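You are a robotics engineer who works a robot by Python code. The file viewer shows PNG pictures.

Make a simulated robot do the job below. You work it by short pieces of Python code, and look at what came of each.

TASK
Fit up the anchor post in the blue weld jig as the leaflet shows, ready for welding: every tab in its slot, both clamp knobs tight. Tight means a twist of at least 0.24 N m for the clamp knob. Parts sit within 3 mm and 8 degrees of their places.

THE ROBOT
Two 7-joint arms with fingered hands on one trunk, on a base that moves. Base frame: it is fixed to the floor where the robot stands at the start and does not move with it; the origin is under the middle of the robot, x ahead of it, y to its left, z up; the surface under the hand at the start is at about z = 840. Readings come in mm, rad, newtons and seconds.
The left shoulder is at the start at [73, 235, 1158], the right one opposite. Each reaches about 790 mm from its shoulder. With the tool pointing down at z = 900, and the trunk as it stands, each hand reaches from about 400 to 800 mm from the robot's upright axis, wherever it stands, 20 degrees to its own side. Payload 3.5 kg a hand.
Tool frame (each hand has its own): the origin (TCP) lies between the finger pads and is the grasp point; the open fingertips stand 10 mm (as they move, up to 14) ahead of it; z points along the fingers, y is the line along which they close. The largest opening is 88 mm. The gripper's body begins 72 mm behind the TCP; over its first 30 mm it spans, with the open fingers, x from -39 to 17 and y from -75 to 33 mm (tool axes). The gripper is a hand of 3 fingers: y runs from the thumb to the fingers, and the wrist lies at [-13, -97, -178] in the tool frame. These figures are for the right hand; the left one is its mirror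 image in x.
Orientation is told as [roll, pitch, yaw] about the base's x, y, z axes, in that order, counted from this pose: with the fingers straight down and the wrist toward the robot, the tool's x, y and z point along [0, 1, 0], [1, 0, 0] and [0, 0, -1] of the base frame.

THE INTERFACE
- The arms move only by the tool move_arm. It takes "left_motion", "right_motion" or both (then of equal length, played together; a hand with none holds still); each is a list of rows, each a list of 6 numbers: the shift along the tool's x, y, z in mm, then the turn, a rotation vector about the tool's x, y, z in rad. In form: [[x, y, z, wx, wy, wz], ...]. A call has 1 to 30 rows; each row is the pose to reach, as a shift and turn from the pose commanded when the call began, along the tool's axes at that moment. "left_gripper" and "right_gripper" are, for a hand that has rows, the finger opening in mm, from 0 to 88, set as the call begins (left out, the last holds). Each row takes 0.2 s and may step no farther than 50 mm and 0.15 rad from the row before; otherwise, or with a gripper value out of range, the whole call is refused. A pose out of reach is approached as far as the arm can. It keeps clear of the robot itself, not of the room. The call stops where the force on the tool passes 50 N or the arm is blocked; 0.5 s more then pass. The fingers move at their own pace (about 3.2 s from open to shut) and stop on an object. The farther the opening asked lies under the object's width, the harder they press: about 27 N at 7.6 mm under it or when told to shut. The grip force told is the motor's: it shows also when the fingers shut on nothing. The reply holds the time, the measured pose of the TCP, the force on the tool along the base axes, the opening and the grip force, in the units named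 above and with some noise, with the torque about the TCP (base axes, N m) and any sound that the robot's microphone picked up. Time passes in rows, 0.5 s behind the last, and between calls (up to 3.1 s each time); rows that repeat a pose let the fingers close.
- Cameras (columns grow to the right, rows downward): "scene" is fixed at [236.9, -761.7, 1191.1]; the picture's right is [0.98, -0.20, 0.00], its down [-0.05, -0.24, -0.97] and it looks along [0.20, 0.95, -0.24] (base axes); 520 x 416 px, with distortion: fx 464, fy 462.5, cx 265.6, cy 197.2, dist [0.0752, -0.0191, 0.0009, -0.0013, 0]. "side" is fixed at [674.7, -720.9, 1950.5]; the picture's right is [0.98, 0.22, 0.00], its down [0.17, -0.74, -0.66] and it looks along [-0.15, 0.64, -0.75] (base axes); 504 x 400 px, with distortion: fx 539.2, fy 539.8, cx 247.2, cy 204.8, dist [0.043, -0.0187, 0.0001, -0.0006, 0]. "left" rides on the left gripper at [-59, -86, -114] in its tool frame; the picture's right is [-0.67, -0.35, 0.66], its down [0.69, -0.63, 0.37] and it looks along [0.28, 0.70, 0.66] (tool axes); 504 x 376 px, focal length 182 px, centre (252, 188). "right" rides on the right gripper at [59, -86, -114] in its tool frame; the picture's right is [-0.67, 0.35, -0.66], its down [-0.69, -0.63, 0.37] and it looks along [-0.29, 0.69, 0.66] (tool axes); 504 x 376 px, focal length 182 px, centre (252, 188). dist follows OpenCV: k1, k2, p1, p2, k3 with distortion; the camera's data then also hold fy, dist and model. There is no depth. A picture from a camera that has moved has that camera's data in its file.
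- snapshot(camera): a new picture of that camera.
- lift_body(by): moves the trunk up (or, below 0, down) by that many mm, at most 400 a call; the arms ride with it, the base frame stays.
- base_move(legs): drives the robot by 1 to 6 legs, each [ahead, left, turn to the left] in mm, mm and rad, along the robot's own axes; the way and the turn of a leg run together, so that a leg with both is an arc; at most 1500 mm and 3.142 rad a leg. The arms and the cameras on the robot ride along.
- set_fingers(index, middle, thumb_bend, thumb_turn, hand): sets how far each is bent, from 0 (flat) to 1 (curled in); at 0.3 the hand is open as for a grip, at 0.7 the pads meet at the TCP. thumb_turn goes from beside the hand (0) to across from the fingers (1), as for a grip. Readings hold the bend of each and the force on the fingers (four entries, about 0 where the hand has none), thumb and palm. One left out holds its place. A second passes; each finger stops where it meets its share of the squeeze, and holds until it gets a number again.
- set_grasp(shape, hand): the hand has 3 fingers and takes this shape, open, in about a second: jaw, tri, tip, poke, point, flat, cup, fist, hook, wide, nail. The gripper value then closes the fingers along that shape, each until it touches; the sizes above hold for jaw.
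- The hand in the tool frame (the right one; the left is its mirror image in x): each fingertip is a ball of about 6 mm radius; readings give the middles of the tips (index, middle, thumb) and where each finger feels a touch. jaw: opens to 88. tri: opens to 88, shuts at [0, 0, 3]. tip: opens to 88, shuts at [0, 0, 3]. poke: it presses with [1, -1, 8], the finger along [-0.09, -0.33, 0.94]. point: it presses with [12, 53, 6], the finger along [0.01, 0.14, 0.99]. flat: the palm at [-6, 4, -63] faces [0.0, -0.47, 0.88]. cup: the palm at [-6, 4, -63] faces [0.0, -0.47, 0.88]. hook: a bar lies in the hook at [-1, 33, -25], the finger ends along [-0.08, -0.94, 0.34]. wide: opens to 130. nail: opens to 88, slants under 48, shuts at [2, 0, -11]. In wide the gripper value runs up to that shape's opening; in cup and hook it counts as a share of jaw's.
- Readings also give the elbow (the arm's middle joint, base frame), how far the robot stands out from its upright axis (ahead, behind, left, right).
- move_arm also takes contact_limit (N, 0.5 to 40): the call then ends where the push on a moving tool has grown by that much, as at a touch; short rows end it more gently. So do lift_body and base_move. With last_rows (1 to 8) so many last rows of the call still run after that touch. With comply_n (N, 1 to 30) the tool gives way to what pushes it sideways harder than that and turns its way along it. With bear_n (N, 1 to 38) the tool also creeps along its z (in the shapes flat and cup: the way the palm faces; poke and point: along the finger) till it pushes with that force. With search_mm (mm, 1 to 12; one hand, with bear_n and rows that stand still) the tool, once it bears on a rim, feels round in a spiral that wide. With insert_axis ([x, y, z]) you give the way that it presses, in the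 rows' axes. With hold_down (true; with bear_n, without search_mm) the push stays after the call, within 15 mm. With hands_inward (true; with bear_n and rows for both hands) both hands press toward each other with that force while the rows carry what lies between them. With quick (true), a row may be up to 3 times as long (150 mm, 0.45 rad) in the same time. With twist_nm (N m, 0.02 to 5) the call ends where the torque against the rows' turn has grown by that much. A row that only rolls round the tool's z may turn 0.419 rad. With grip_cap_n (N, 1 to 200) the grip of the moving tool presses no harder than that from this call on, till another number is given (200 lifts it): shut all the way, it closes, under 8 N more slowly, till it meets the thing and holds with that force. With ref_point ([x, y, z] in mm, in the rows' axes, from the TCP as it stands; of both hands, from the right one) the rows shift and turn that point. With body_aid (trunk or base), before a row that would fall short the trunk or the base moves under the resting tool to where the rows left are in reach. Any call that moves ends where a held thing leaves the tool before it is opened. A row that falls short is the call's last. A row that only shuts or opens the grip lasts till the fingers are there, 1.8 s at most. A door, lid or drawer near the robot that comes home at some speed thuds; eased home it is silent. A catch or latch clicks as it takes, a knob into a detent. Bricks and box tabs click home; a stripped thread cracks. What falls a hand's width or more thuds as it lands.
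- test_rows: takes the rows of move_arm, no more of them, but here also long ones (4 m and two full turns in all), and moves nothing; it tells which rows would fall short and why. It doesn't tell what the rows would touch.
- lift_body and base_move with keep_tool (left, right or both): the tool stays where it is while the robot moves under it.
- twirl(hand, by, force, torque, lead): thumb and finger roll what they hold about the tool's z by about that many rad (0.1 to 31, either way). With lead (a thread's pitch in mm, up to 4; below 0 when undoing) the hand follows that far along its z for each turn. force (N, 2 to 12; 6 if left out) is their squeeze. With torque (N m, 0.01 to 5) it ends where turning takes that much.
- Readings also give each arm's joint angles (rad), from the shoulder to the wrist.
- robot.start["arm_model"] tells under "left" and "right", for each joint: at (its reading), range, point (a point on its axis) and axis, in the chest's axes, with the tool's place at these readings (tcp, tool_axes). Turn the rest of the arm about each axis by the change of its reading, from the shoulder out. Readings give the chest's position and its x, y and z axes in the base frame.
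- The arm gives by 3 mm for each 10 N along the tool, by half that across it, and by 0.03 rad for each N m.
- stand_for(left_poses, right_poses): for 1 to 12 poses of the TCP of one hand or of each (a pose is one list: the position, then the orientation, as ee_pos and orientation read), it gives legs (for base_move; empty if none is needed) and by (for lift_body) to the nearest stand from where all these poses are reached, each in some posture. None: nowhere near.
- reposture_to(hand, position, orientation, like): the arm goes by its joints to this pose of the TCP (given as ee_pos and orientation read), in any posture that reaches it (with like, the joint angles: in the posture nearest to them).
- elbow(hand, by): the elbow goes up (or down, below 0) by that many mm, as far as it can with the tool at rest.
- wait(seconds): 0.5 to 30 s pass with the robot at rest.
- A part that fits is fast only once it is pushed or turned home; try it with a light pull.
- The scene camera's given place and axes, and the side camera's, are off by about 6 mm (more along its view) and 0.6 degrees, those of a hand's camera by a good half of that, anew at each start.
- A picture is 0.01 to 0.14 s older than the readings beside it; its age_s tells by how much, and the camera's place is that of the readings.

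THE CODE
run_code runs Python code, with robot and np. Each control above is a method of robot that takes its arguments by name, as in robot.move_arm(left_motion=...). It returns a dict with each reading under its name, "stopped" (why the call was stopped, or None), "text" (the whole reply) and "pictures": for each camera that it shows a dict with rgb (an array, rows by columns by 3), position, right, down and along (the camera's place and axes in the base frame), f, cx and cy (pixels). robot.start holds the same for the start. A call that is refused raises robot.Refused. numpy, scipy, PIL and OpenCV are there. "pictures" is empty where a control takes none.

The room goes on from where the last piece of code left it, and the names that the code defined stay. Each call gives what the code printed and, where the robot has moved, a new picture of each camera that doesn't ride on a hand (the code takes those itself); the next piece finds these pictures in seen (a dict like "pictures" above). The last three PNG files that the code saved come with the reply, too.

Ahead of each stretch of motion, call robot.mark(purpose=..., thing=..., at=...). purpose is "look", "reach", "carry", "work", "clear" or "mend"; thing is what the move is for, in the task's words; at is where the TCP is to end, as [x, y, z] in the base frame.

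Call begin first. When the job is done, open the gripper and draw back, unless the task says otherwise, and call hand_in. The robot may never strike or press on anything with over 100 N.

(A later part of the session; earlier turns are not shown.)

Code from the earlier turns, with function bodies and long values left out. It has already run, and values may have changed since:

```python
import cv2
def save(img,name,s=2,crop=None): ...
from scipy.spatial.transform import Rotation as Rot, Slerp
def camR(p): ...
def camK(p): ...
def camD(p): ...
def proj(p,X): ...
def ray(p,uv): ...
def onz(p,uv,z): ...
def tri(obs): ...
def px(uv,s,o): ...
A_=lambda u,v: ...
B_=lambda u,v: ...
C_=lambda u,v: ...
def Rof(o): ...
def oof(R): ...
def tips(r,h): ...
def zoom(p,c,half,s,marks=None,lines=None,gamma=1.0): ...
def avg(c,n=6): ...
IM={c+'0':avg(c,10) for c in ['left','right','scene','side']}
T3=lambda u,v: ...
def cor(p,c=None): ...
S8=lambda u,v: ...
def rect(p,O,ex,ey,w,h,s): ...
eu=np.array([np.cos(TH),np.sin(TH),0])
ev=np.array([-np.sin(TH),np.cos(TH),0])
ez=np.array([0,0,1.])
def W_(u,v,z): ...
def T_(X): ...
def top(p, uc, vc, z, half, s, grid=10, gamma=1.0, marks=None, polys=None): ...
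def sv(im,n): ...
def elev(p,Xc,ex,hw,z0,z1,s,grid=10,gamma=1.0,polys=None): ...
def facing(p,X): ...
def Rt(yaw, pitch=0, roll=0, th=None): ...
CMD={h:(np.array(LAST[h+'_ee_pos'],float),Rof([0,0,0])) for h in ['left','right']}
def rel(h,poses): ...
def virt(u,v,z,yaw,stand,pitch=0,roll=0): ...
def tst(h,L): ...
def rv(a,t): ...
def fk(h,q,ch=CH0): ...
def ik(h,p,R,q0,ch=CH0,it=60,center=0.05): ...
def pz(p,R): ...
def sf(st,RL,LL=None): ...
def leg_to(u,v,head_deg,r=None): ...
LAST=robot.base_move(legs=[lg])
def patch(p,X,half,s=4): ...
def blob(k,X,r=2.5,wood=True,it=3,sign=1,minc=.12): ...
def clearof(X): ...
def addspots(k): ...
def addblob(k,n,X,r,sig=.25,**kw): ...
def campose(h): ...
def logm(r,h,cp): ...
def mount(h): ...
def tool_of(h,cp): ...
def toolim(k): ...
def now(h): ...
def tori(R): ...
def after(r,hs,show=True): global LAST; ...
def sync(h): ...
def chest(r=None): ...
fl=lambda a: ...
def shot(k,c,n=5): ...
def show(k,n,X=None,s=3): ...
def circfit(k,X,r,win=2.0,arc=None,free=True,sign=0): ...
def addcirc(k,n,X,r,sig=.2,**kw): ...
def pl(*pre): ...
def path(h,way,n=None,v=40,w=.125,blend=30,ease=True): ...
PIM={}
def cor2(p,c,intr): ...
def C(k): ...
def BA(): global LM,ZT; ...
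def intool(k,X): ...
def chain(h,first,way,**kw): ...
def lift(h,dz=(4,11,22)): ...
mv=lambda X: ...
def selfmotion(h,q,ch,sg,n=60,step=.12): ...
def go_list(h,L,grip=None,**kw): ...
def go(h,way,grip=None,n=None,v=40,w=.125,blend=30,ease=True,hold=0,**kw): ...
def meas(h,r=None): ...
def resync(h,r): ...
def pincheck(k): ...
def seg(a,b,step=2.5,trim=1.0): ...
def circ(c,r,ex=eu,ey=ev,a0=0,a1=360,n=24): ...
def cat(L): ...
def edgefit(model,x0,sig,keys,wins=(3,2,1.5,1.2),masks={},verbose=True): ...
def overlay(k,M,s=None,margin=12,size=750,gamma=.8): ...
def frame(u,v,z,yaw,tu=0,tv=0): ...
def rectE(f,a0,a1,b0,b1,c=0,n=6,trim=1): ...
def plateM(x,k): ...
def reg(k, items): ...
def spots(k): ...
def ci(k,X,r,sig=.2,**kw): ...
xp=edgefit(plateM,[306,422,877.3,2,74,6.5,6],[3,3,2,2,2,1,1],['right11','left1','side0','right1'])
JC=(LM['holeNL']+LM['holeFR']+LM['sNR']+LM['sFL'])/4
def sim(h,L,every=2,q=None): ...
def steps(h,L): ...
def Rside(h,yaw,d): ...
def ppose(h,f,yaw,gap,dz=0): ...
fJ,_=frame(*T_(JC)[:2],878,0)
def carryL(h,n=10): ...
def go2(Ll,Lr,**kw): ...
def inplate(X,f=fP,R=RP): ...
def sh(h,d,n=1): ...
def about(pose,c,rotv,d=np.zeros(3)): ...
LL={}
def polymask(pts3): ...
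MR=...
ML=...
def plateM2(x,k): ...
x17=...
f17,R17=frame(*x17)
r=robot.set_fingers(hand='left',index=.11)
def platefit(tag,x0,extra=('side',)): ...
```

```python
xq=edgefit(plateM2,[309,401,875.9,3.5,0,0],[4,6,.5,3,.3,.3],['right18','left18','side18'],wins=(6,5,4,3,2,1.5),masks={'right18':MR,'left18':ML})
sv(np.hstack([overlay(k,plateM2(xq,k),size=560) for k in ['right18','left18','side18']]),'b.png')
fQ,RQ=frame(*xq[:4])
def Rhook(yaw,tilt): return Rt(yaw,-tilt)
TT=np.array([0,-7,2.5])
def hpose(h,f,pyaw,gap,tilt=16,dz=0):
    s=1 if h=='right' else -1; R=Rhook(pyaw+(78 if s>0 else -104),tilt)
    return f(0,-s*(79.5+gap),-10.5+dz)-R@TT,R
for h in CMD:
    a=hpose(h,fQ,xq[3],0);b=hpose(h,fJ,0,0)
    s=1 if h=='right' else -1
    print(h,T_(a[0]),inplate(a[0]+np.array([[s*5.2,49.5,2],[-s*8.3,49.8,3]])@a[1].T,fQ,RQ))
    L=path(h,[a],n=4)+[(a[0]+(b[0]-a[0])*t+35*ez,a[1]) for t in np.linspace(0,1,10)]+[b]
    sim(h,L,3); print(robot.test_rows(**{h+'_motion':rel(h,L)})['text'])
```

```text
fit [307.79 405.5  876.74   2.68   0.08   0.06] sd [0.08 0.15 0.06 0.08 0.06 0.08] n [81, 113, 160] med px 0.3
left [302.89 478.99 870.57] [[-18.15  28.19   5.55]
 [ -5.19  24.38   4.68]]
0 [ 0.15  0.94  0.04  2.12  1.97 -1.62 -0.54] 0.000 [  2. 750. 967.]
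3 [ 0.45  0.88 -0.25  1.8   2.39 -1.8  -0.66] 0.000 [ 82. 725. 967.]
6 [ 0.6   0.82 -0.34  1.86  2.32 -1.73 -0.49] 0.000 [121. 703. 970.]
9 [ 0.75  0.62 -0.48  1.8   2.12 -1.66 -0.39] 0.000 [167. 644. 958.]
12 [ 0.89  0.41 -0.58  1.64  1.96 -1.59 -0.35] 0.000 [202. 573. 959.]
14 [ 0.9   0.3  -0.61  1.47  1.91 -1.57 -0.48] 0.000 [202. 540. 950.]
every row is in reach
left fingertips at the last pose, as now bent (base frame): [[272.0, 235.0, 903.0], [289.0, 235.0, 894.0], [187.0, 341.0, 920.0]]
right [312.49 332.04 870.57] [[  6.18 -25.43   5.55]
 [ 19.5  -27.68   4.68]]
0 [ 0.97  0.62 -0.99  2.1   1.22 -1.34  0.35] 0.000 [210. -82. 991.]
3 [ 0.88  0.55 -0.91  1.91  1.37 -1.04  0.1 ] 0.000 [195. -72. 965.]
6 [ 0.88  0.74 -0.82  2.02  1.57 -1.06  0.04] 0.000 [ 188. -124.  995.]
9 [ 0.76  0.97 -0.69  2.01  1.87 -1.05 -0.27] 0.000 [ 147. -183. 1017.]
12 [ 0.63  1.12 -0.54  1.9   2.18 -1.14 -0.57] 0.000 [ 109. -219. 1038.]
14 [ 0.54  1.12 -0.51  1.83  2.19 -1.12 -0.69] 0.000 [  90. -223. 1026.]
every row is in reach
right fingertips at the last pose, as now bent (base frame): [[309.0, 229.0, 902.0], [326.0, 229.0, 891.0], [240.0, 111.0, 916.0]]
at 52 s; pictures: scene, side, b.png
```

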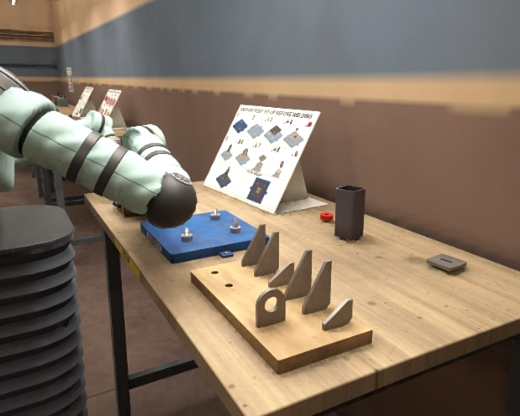

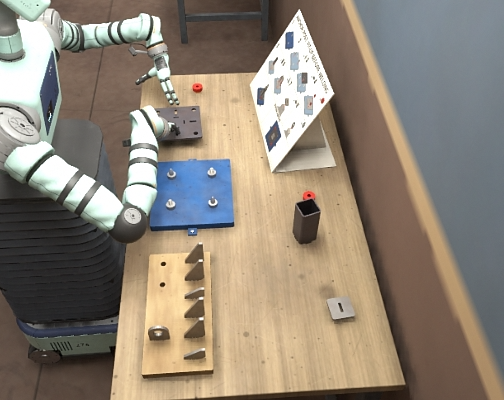

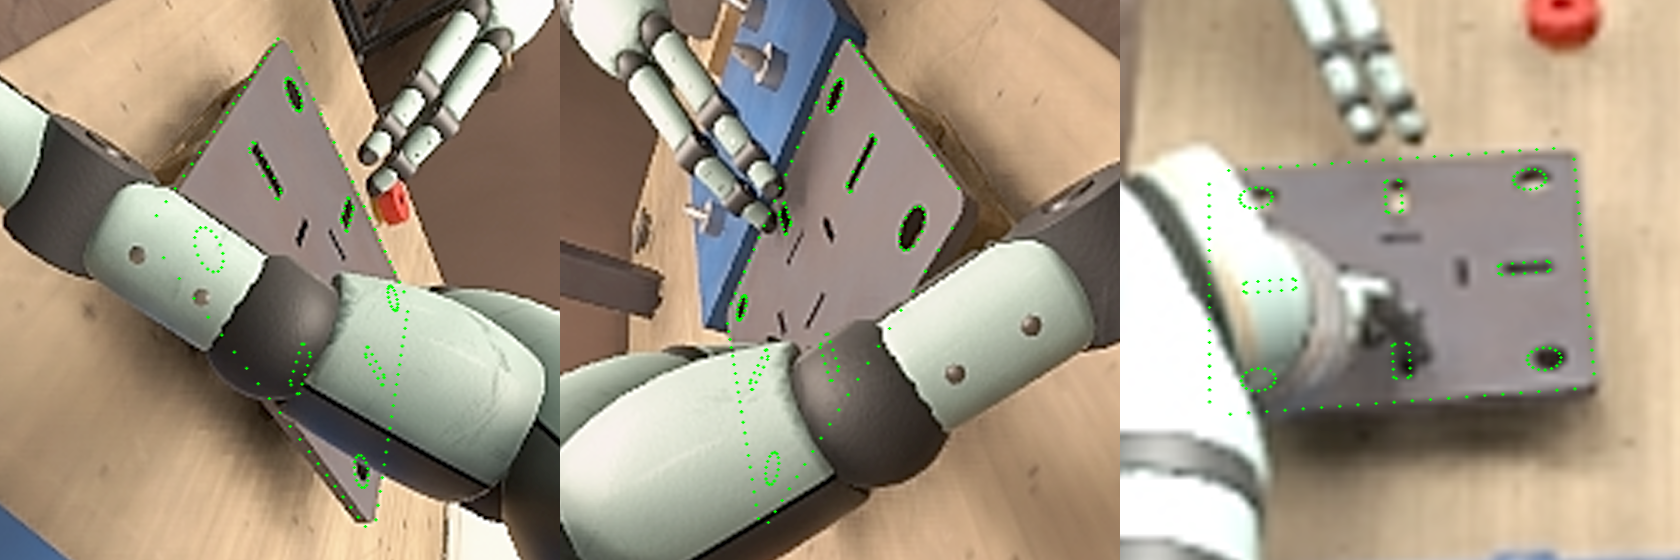

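```python
xq[2]=876.2; fQ,RQ=frame(*xq[:4])
for h in CMD: CMD[h]=meas(h)
robot.mark(purpose='mend',thing='base plate',at=fl(hpose('right',fQ,xq[3],0)[0]))
LL={h:chain(h,lift(h,(6,)),[hpose(h,fQ,xq[3],16,18,24)],n=7) for h in CMD}
print([steps(h,LL[h]) for h in CMD])
r=go2(LL['left'],LL['right'])
r=robot.set_fingers(hand='right',index=.3,middle=.3,thumb_bend=.72,thumb_turn=.97)
r=robot.set_fingers(hand='left',index=.3,middle=.3,thumb_bend=.72,thumb_turn=.97); after(r,['left','right']); print(r['left_bend'],r['right_bend'])
```

```text
[(np.float64(13.113604739946057), 0.11978938447070886), (np.float64(6.589427873893769), 0.08340317334888663)]
t 54.3 stopped: None
  > left joints allow a turn about the tool's z of: [0.698, -2.618]
  > right joints allow a turn about the tool's z of: [1.745, -4.189]
left uvz [302.12 494.81 895.81] cmd [302.17 495.12 894.24] rpy [  -0.27  -18.15 -101.2 ] F [0.48 0.9  0.1 ] T [-0.03 -0.04  0.  ]
   open 122.0 grip 0.0 ff [0.0, 0.0, 0.1, 0.0, 0.0, 0.1] tips [[-7.8, 71.0, -9.8], [9.0, 68.8, -0.4], [-87.9, -28.8, -57.2]] q [0.443, 0.946, -0.211, 1.81, 2.505, -1.819, -0.653] elb [ 78. 737. 983.]
right uvz [313.59 314.94 895.13] cmd [313.22 315.91 894.24] rpy [  0.   -17.82  80.73] F [0.09 0.29 1.2 ] T [ 0.01 -0.   -0.01]
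   open 122.4 grip 0.1 ff [0.0, 0.0, 0.1, 0.1, 0.1, 0.1] tips [[7.7, 71.4, -10.5], [-8.6, 67.7, -1.0], [88.0, -30.4, -56.5]] q [0.878, 0.62, -0.869, 1.988, 1.426, -1.04, 0.103] elb [192. -95. 977.]
t 56.9 stopped: None
  > left_mean force: [0.02, -0.13, 0.08]
  > right_mean force: [0.14, -0.07, 0.04]
left uvz [302.37 494.86 895.71] cmd [302.17 495.12 894.24] rpy [  -0.26  -18.12 -101.15] F [0.65 0.43 0.6 ] T [-0.01  0.    0.02]
   open 57.9 grip 0.0 ff [0.0, 0.1, 0.0, 0.0, 0.0, 0.1] tips [[-5.0, 48.8, 1.9], [8.9, 50.0, 2.6], [-55.4, -1.7, -15.8]] q [0.443, 0.946, -0.211, 1.81, 2.505, -1.819, -0.653] elb [ 78. 737. 983.]
right uvz [313.75 314.96 895.12] cmd [313.22 315.91 894.24] rpy [ -0.02 -17.81  80.74] F [-0.38  0.12 -0.4 ] T [-0.01  0.01  0.02]
   open 62.0 grip 0.1 ff [0.0, 0.1, 0.1, 0.0, 0.0, 0.1] tips [[5.8, 49.7, 2.0], [-9.0, 49.7, 2.9], [57.1, -3.5, -15.1]] q [0.878, 0.621, -0.869, 1.988, 1.426, -1.04, 0.103] elb [192. -95. 977.]
[0.3, 0.3, 0.78, 0.27] [0.3, 0.3, 0.75, 0.28]
at 57 s; pictures: scene, side
```

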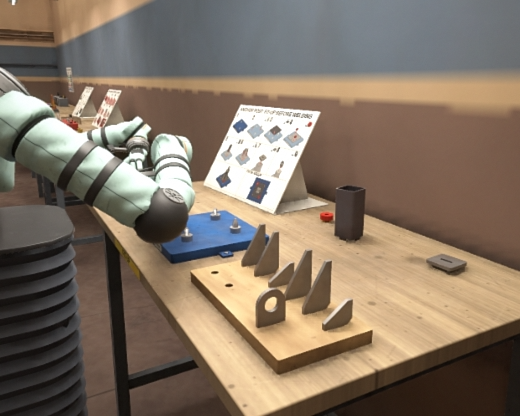

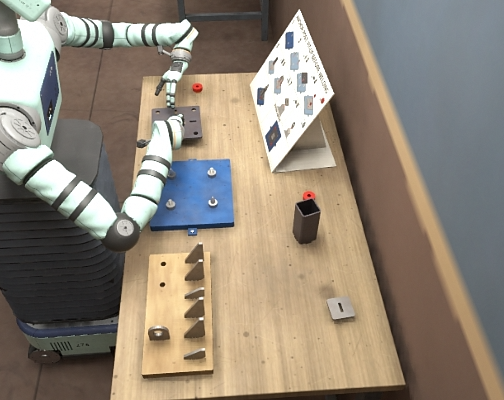

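```python
shot('tmp','right',2); shot('tmp2','left',2)
sv(np.hstack([zoom(IM[k],(252,188),(252,188),1.6)[0] for k in ('tmp','tmp2')]),'a.png')
print(robot.test_rows(left_motion=[[0]*6],right_motion=[[0]*6])['text'])
r=robot.test_rows(left_motion=[[0]*6],right_motion=[[0]*6])
for h in CMD: print((np.array(r[h+' fingertips at the last pose, as now bent (base frame)'])-CMD[h][0])@CMD[h][1])
```

```text
every row is in reach
left fingertips at the last pose, as now bent (base frame): [[145.0, 515.0, 908.0], [159.0, 515.0, 907.0], [90.0, 562.0, 909.0]]
right fingertips at the last pose, as now bent (base frame): [[196.0, 440.0, 908.0], [210.0, 443.0, 907.0], [152.0, 377.0, 907.0]]
[[ -3.85  48.65   1.34]
 [ 10.08  49.66   2.72]
 [-53.92  -0.7  -15.75]]
[[  4.88  49.33   1.56]
 [ -9.4   50.07   2.85]
 [ 56.9   -4.76 -14.96]]
at 57 s; pictures: scene, side, a.png
```

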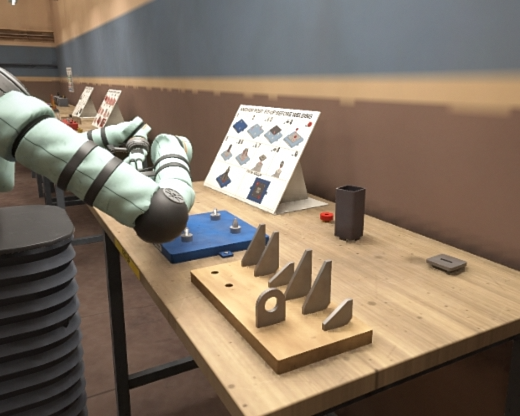

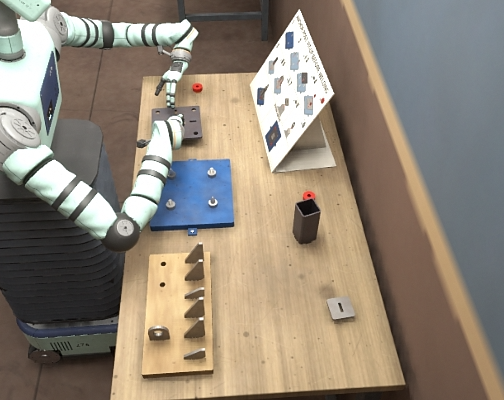

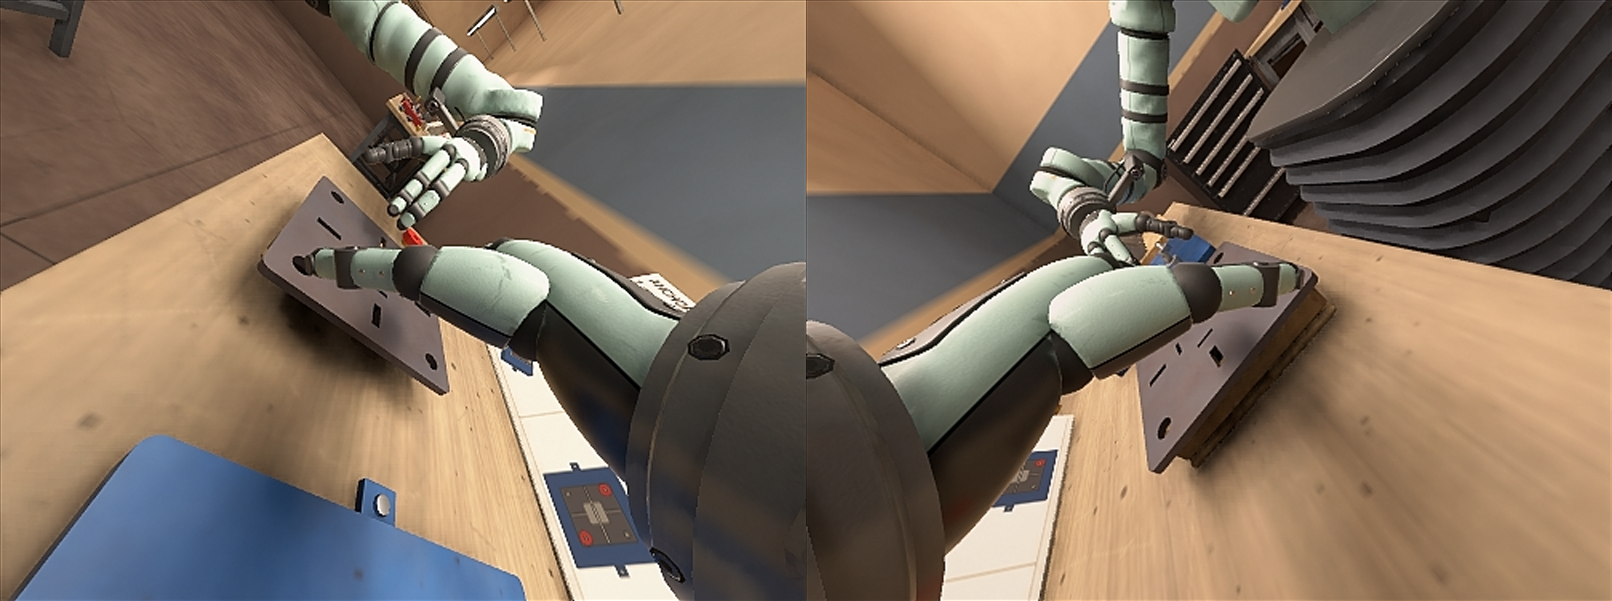

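```python
r=robot.set_fingers(hand='right',thumb_turn=.97); after(r,['left','right']); print(r['left_bend'],r['right_bend'])
```

```text
t 57.8 stopped: None
  > left_mean force: [-0.11, -0.27, 0.04]
  > right_mean force: [-0.21, -0.1, -0.01]
left uvz [302.4  494.86 895.66] cmd [302.17 495.12 894.24] rpy [  -0.26  -18.12 -101.15] F [ 0.08 -0.76 -0.9 ] T [0.01 0.03 0.  ]
   open 61.1 grip 0.0 ff [0.0, 0.1, 0.0, 0.1, 0.0, 0.0] tips [[-5.0, 48.8, 1.9], [8.9, 50.0, 2.6], [-56.9, -4.0, -14.4]] q [0.443, 0.946, -0.211, 1.81, 2.505, -1.819, -0.653] elb [ 78. 737. 983.]
right uvz [313.77 315.02 895.1 ] cmd [313.22 315.91 894.24] rpy [ -0.02 -17.81  80.74] F [ 0.34  0.42 -0.2 ] T [-0.01 -0.01  0.  ]
   open 62.4 grip 0.1 ff [0.1, 0.1, 0.0, 0.0, 0.0, 0.1] tips [[5.8, 49.7, 2.0], [-9.0, 49.7, 2.9], [58.4, -3.1, -15.3]] q [0.878, 0.621, -0.867, 1.988, 1.426, -1.04, 0.103] elb [192. -95. 977.]
[0.3, 0.3, 0.75, 0.27] [0.3, 0.3, 0.76, 0.27]
at 58 s; pictures: scene, side
```

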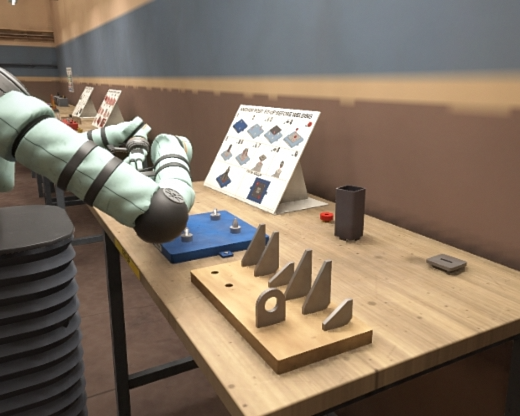

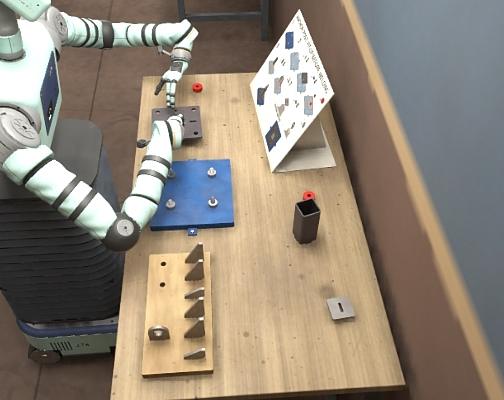

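```python
r=robot.move_arm(left_motion=[[0]*6],right_motion=[[0]*6],left_gripper=88,right_gripper=88); after(r,['left','right']); print(r['left_bend'],r['right_bend'])
if min(r['left_bend'][3],r['right_bend'][3])>.85:
    r=robot.set_fingers(hand='right',thumb_bend=.70)
    r=robot.set_fingers(hand='left',thumb_bend=.70); after(r,['left','right']); print(r['left_bend'],r['right_bend'])
```

```text
t 58.8 stopped: None
  > left_mean force: [-0.12, 0.05, -0.39]
  > right_mean force: [0.06, 0.16, 0.18]
  > left joints allow a turn about the tool's z of: [0.698, -2.618]
  > right joints allow a turn about the tool's z of: [1.745, -4.189]
left uvz [302.43 494.86 895.61] cmd [302.17 495.12 894.24] rpy [  -0.26  -18.12 -101.15] F [ 0.12  0.07 -0.5 ] T [-0.01 -0.01  0.01]
   open 81.9 grip 0.0 ff [0.0, 0.0, 0.0, 0.0, 0.0, 0.0] tips [[-5.0, 48.8, 1.9], [8.9, 50.0, 2.6], [-1.5, -50.2, 0.9]] q [0.443, 0.946, -0.211, 1.81, 2.505, -1.819, -0.653] elb [ 78. 737. 983.]
right uvz [313.78 315.08 895.06] cmd [313.22 315.91 894.24] rpy [ -0.02 -17.81  80.74] F [ 1.1  -0.86 -0.4 ] T [ 0.01  0.01 -0.02]
   open 82.9 grip 0.1 ff [0.0, 0.0, 0.0, 0.1, 0.0, 0.0] tips [[5.8, 49.7, 2.0], [-9.0, 49.7, 2.9], [-0.1, -50.3, 1.2]] q [0.878, 0.621, -0.867, 1.988, 1.426, -1.04, 0.103] elb [192. -95. 977.]
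[0.3, 0.3, 0.35, 0.97] [0.3, 0.3, 0.34, 0.97]
t 61.4 stopped: None
  > left_mean force: [-0.09, -0.14, -0.02]
  > right_mean force: [-0.31, -0.05, 0.1]
left uvz [302.45 494.87 895.57] cmd [302.17 495.12 894.24] rpy [  -0.26  -18.11 -101.14] F [-0.07  0.12 -0.7 ] T [ 0.01 -0.   -0.01]
   open 42.0 grip 0.1 ff [0.0, 0.0, 0.0, 0.1, 0.1, 0.0] tips [[-5.0, 48.8, 1.9], [8.9, 50.0, 2.6], [-4.9, -8.7, 1.7]] q [0.443, 0.946, -0.211, 1.81, 2.505, -1.819, -0.653] elb [ 78. 737. 983.]
right uvz [313.81 315.13 895.05] cmd [313.22 315.91 894.24] rpy [ -0.02 -17.81  80.74] F [ 0.48 -0.15  0.  ] T [ 0.   -0.02 -0.01]
   open 43.0 grip 0.1 ff [0.0, 0.1, 0.1, 0.1, 0.0, 0.0] tips [[5.8, 49.7, 2.0], [-9.0, 49.7, 2.9], [4.7, -7.7, 3.5]] q [0.878, 0.621, -0.867, 1.988, 1.426, -1.04, 0.103] elb [192. -95. 977.]
[0.3, 0.3, 0.73, 0.98] [0.3, 0.3, 0.72, 0.98]
at 61 s; pictures: scene, side
```

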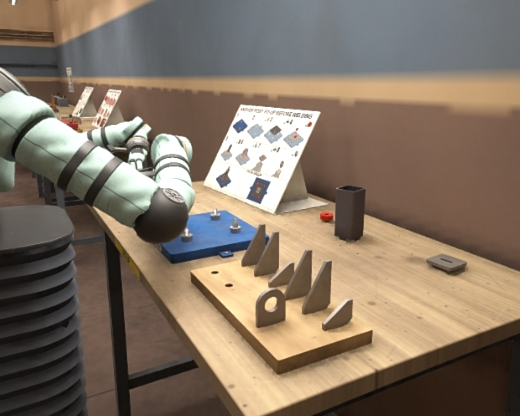

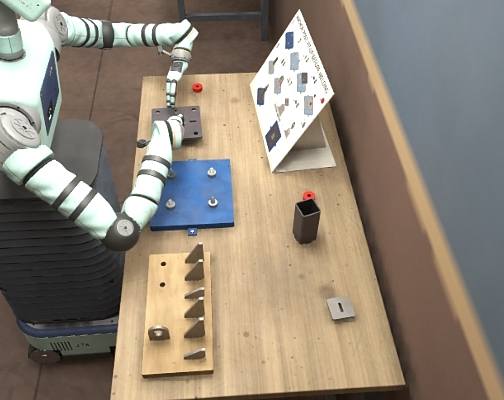

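```python
for h in CMD: CMD[h]=meas(h)
TTs={'right':np.array([4.8,-8,2.8]),'left':np.array([-4.8,-8.4,2.3])}
def hpose(h,f,pyaw,gap,tilt=18.5,dz=0):
    s=1 if h=='right' else -1; R=Rhook(pyaw+(82 if s>0 else -102),tilt)
    return f(0,-s*(79.5+gap),-10.5+dz)-R@TTs[h],R
LL={h:path(h,[hpose(h,fQ,xq[3],13,18.5,3),hpose(h,fQ,xq[3],3.5)],n=5,v=20,blend=5) for h in CMD}
r=go2(LL['left'],LL['right'])
for c in ('left','right','side'): shot(c+'19',c)
show('right19','a.png',plateM2(xq,'')[0][::3]); show('left19','b.png',plateM2(xq,'')[0][::3])
for h in CMD:
    p,R=meas(h); print(h,inplate(p+np.array(LAST[h+'_fingertips'])@R.T,fQ,RQ))
```

```text
t 62.7 stopped: None
  > left joints allow a turn about the tool's z of: [3.491, -2.618]
  > right joints allow a turn about the tool's z of: [1.745, -4.014]
left uvz [308.12 480.26 869.98] cmd [307.47 480.49 870.55] rpy [  0.08 -18.53 -99.41] F [ 0.37  0.2  -0.1 ] T [0.   0.   0.01]
   open 41.5 grip 0.0 ff [0.0, 0.0, 0.1, 0.0, 0.0, 0.1] tips [[-5.0, 48.8, 1.9], [8.9, 50.0, 2.6], [-5.8, -7.1, 3.1]] q [0.424, 0.867, -0.213, 1.791, 2.407, -1.791, -0.667] elb [ 77. 727. 960.]
right uvz [316.53 329.62 871.03] cmd [317.08 328.81 870.89] rpy [  0.21 -18.68  84.63] F [ 0.22  0.04 -0.4 ] T [ 0.01 -0.   -0.03]
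   open 42.4 grip 0.1 ff [0.0, 0.0, 0.0, 0.0, 0.1, 0.0] tips [[5.8, 49.7, 2.0], [-9.0, 49.7, 2.9], [4.7, -7.7, 3.5]] q [0.873, 0.572, -0.895, 1.887, 1.497, -0.993, -0.073] elb [194. -79. 967.]
left [[-11.45  31.2    7.63]
 [  1.86  26.96   7.37]
 [ -1.19  82.84 -11.21]]
right [[  6.1  -28.73   9.23]
 [ 20.79 -30.49   8.31]
 [ -0.36 -82.22 -10.66]]
at 63 s; pictures: scene, side, a.png, b.png
```

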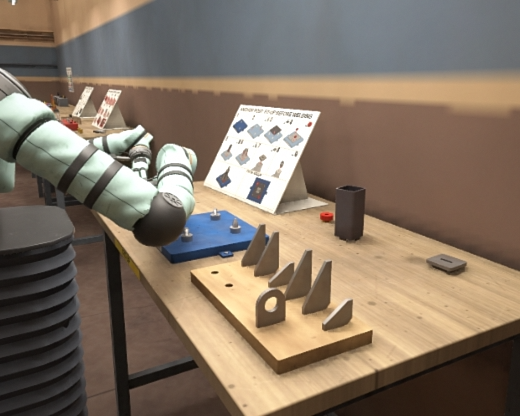

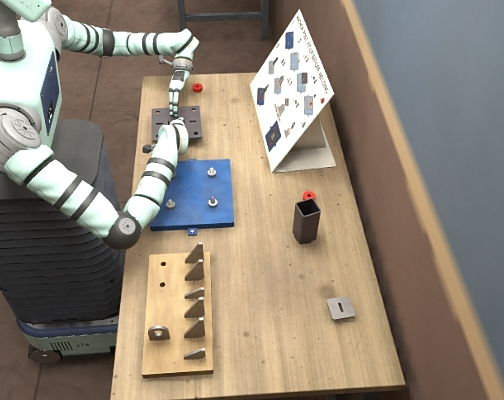

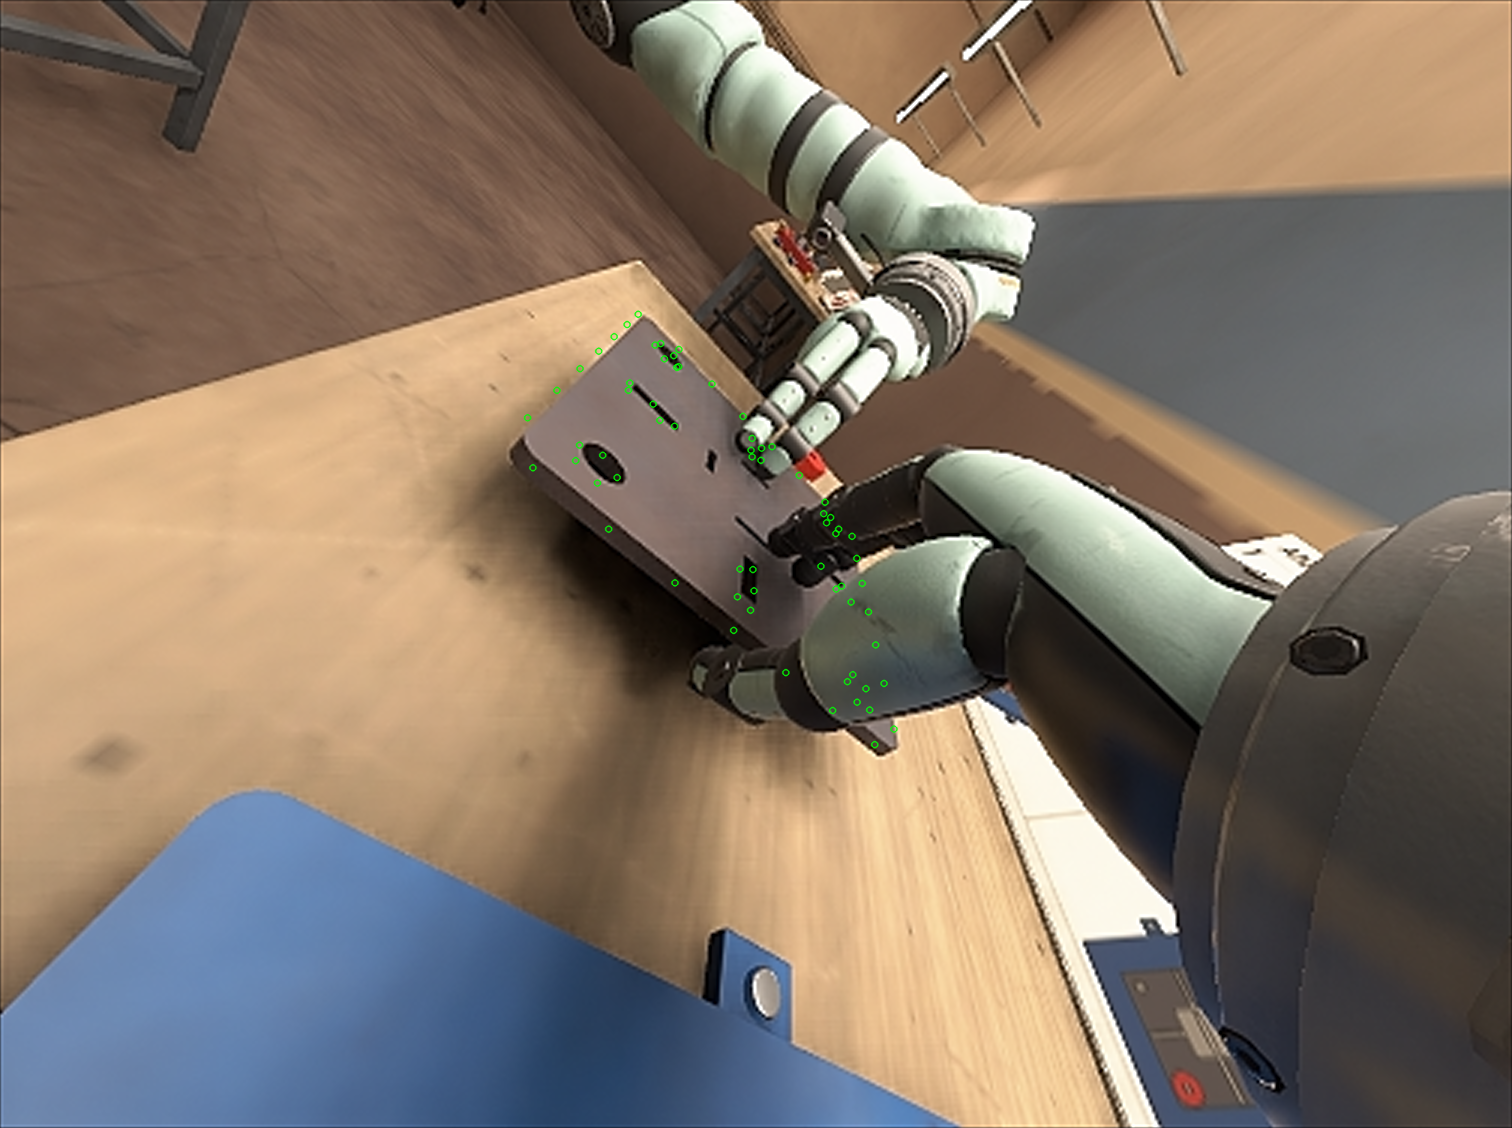

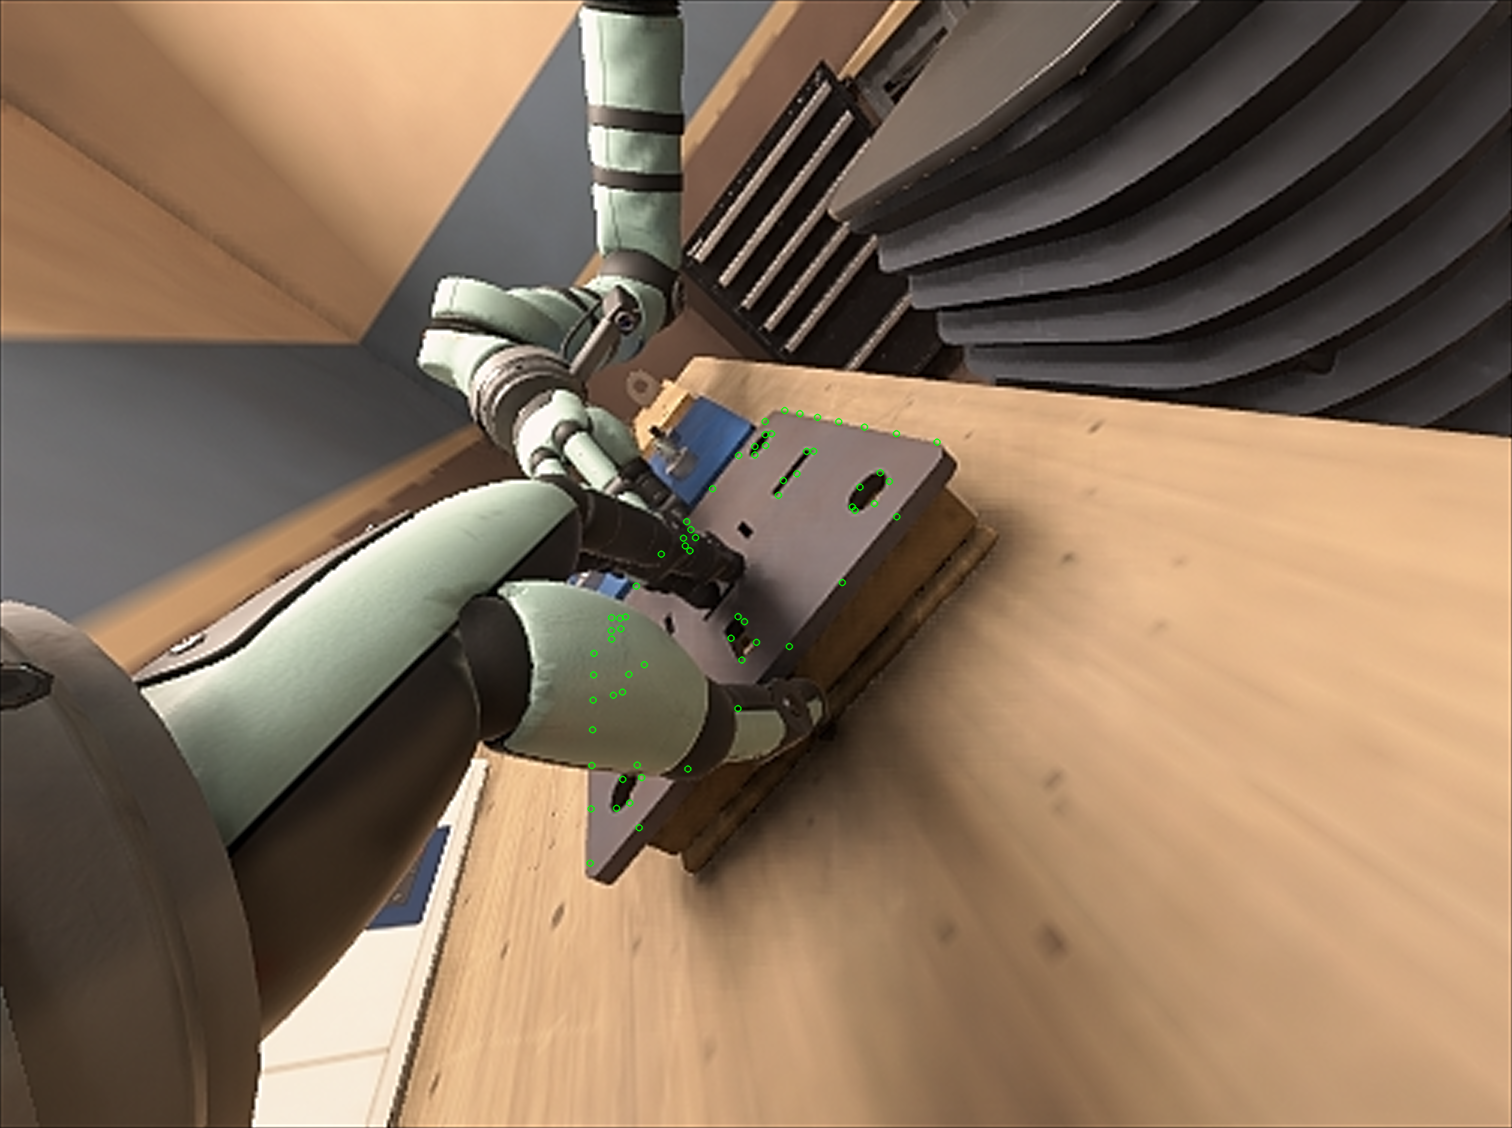

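```python
def thumbW(h): return CMD[h][0]+CMD[h][1]@np.array(LAST[h+'_fingertips'][2])
def tiltrows(h,seq):
    s=1 if h=='right' else -1
    return [about(CMD[h],thumbW(h),-s*np.radians(a)*eu,W_(0,s*dv,dz)) for a,dv,dz in seq]
LL={'right':tiltrows('right',[(0,3,-.5)]*4+[(1,3,-.5),(2,3,-.5)]),'left':tiltrows('left',[(0,3,0)]*4+[(.5,3,0),(1,3,0)])}
r=go2(LL['left'],LL['right'],bear_n=15,hands_inward=True)
for h in CMD:
    p,R=meas(h); print(h,inplate(p+np.array(LAST[h+'_fingertips'])@R.T,fQ,RQ),[None if t is None else inplate(p+R@t,fQ,RQ) for t in r.get(h+'_touch',[])])
```

```text
t 64.4 stopped: None
  > left_touch: [-, [9.7, 51.8, 8.4], [-0.8, -12.1, -4.6]]
  > right_touch: [[4.6, 49.1, 6.4], [-9.3, 54.7, 8.1], [-1.2, -8.3, -5.0]]
  > left joints allow a turn about the tool's z of: [3.491, -2.443]
  > right joints allow a turn about the tool's z of: [1.745, -4.189]
left uvz [309.05 468.43 869.69] cmd [308.61 466.37 869.33] rpy [ -0.11 -18.14 -99.07] F [-0.97 13.58 -1.1 ] T [-0.51 -0.05  0.09]
   open 45.7 grip 10.8 ff [0.1, 7.4, 0.1, 0.0, 14.2, 0.0] tips [[-5.0, 48.8, 1.9], [8.9, 50.0, 2.6], [-1.1, -11.5, 1.8]] q [0.438, 0.848, -0.234, 1.81, 2.367, -1.766, -0.642] elb [ 81. 719. 956.]
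right uvz [316.15 342.2  868.41] cmd [316.86 344.16 867.67] rpy [ -0.16 -17.03  84.5 ] F [  0.14 -14.26  -0.2 ] T [ 0.32 -0.01 -0.03]
   open 44.8 grip 10.9 ff [0.8, 2.6, 0.1, 0.0, 17.3, 0.0] tips [[5.8, 49.7, 2.0], [-10.5, 52.6, 1.0], [-1.1, -9.3, 2.7]] q [0.902, 0.534, -0.922, 1.868, 1.449, -1.018, -0.014] elb [201. -65. 969.]
left [[-10.86  17.99   6.75]
 [  2.47  13.81   6.44]
 [  4.66  73.33 -11.89]] [None, array([ 2.53, 10.21,  1.48]), array([ 5.49, 75.77, -5.99])]
right [[  7.22 -15.57   4.6 ]
 [ 23.71 -15.45   6.46]
 [  6.04 -72.2  -13.29]] [array([  8.53, -15.04,   0.22]), array([ 23.12, -11.24,   0.28]), array([  5.93, -73.49,  -5.64])]
at 64 s; pictures: scene, side
```

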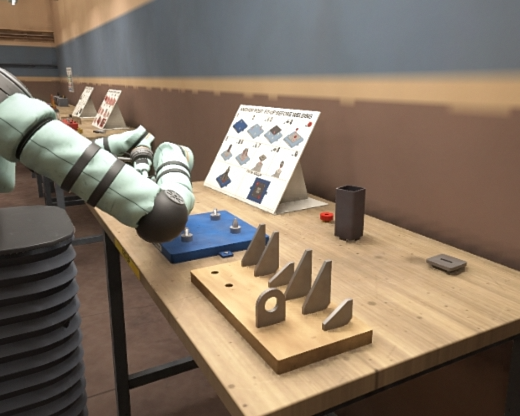

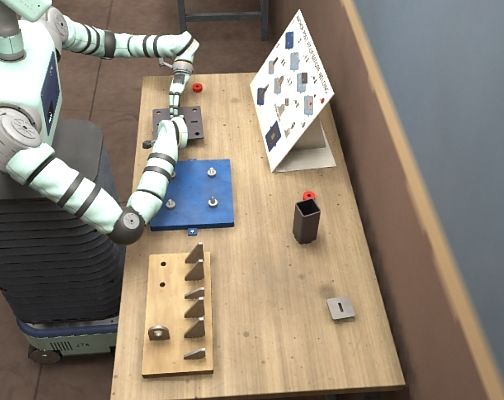

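```python
MR=polymask([(765,540),(835,485),(950,445),(1080,470),(1300,580),(1512,490),(1512,1128),(1170,1128),(1170,900),(1000,690),(840,745),(750,735),(685,700),(690,640),(800,640),(790,580)])
ML=polymask([(750,555),(670,505),(550,470),(480,480),(140,670),(0,600),(0,1128),(260,1128),(230,850),(480,750),(680,790),(830,740),(825,675),(700,680),(630,600),(720,615)])
robot.mark(purpose='carry',thing='base plate',at=fl(hpose('right',fJ,0,-10)[0]))
r=go2(lift('left',(1.5,5,10,16)),lift('right',(1.5,5,10,16)),bear_n=15,hands_inward=True)
x20=platefit('20',xq+[5,0,14,0,0,0])
```

```text
t 65.7 stopped: None
  > left_touch: [[-5.5, 48.6, 7.8], [6.8, 52.9, 8.8], [-1.2, -15.3, -6.7]]
  > right_touch: [[4.9, 48.9, 6.0], [-6.9, 55.1, 8.6], [-0.2, -6.5, -4.5]]
  > left joints allow a turn about the tool's z of: [3.491, -2.443]
  > right joints allow a turn about the tool's z of: [1.745, -4.189]
left uvz [309.37 467.5  884.52] cmd [309.16 465.64 884.88] rpy [ -0.17 -18.29 -99.12] F [-0.98 15.25 -4.3 ] T [-0.48  0.02  0.07]
   open 47.5 grip 10.8 ff [0.7, 5.3, 0.0, 0.1, 16.0, 0.1] tips [[-5.0, 48.8, 1.9], [8.6, 50.8, 3.1], [-2.3, -14.2, 3.2]] q [0.454, 0.874, -0.229, 1.834, 2.395, -1.763, -0.613] elb [ 83. 723. 968.]
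right uvz [316.79 342.69 882.78] cmd [316.68 344.17 884.21] rpy [ -0.22 -17.07  84.54] F [  1.47 -14.67  -5.9 ] T [ 0.36 -0.04 -0.03]
   open 42.2 grip 11.6 ff [1.3, 3.7, 0.0, 0.0, 18.6, 0.1] tips [[5.0, 50.8, 1.9], [-8.4, 53.4, 2.0], [-2.0, -5.9, 1.8]] q [0.93, 0.545, -0.913, 1.888, 1.466, -1.035, 0.024] elb [204. -67. 980.]
fit [313.3  406.5  893.52   3.43  -0.22   1.06] sd [0.05 0.13 0.06 0.06 0.08 0.06] n [100, 118, 162] med px 0.33
left [[-15.77  16.87   4.01]
 [ -2.98  11.68   3.69]]
right [[  2.38 -15.31   2.74]
 [ 15.99 -14.92   3.69]]
at 66 s; pictures: scene, side, b.png
```

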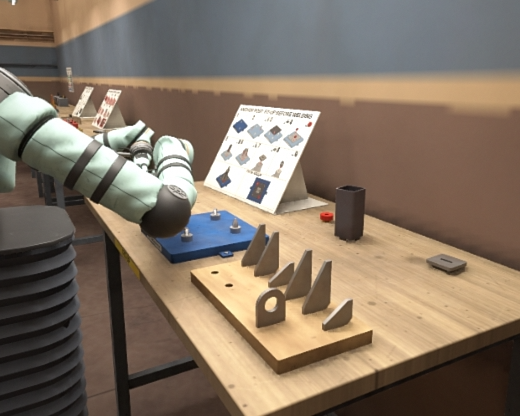

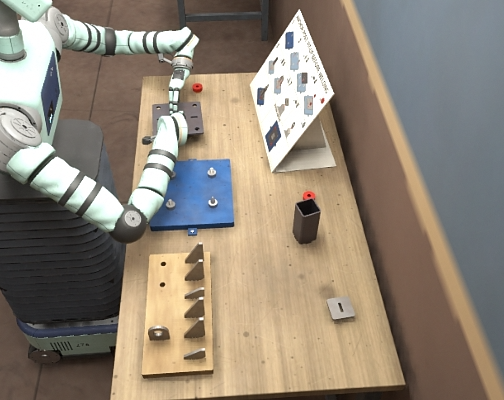

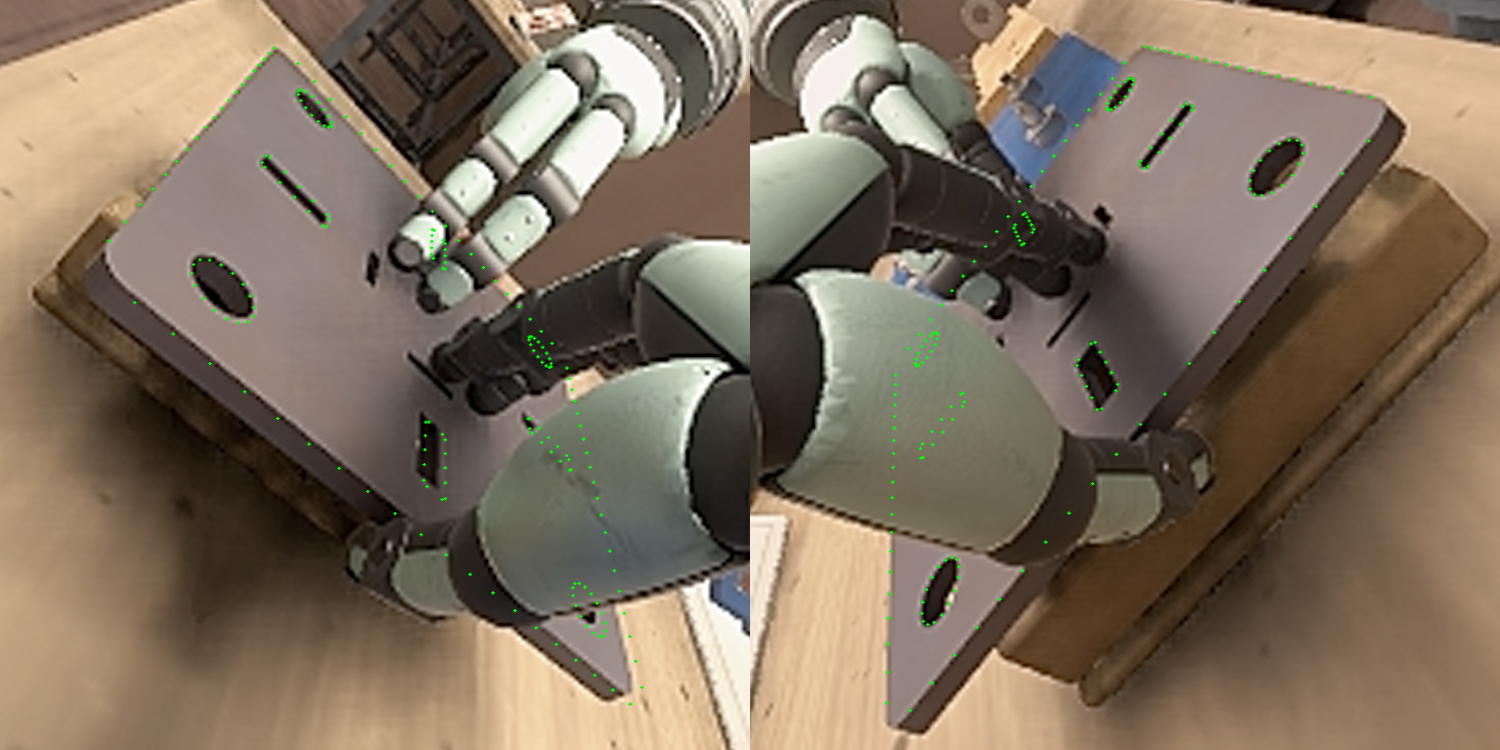

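```python
def rigid(c0,way,n=None,**kw):
    CMD['_']=(c0,np.eye(3)); L=path('_',way,n=n,**kw); del CMD['_']
    return {h:[(c+Q@(CMD[h][0]-c0),Q@CMD[h][1]) for c,Q in L] for h in ('left','right')}
c0=W_(313.3,406.5,892.5); Q=Rot.from_rotvec(np.radians(-3.4)*ez+np.radians(-.8)*ev).as_matrix(); ju,jv,_=T_(JC)
LL=rigid(c0,[(W_(316,402,921),np.eye(3)),(W_(352,300,922),Q),(W_(ju,jv,921),Q),(W_(ju,jv,905),Q)],v=26,w=.06,blend=14)
print(len(LL['left']))
r=go2(LL['left'],LL['right'],bear_n=15,hands_inward=True)
for c in ('left','right','side','scene'): shot(c+'21',c)
X=np.vstack([plateM2([ju,jv,905,0,0,0],'')[0][::3],[LM['holeNL']+32*ez,LM['holeFR']+32*ez,LM['sNR'],LM['sFL']]])
show('right21','a.png',X); show('left21','b.png',X)
```

```text
15
t 67.6 stopped: stopped in row 8 (left hand): the held thing left the tool; the commanded pose is now the measured one
  > left_touch: [-, -, [0.8, 4.3, -6.8]]
  > left joints allow a turn about the tool's z of: [1.222, -2.443]
  > right joints allow a turn about the tool's z of: [1.92, -4.189]
  > stopped in row 8 (left hand): the held thing left the tool; the commanded pose is now the measured one
left uvz [344.31 382.84 911.9 ] cmd [344.1  383.21 912.62] rpy [   0.06  -17.63 -102.08] F [-0.2   1.73 -3.6 ] T [-0.   -0.01 -0.01]
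   open 29.4 grip 1.8 ff [0.0, 0.0, 0.1, 0.1, 4.4, 0.1] tips [[-4.7, 46.2, 2.9], [8.1, 48.0, 4.1], [0.9, 1.9, -2.1]] q [0.717, 0.744, -0.408, 1.766, 2.295, -1.709, -0.492] elb [153. 677. 972.]
right uvz [346.15 250.47 914.24] cmd [345.79 250.8  914.45] rpy [ -0.75 -16.88  82.18] F [-0.05  0.85  0.5 ] T [ 0.03 -0.02  0.01]
   open 40.2 grip 0.0 ff [0.0, 0.1, 0.0, 0.0, 0.0, 0.1] tips [[4.7, 50.3, 2.0], [-8.9, 48.6, 3.8], [0.1, -4.7, 1.7]] q [0.899, 0.81, -0.792, 1.972, 1.714, -1.037, -0.11] elb [ 189. -140. 1011.]
at 68 s; pictures: scene, side, a.png, b.png
```

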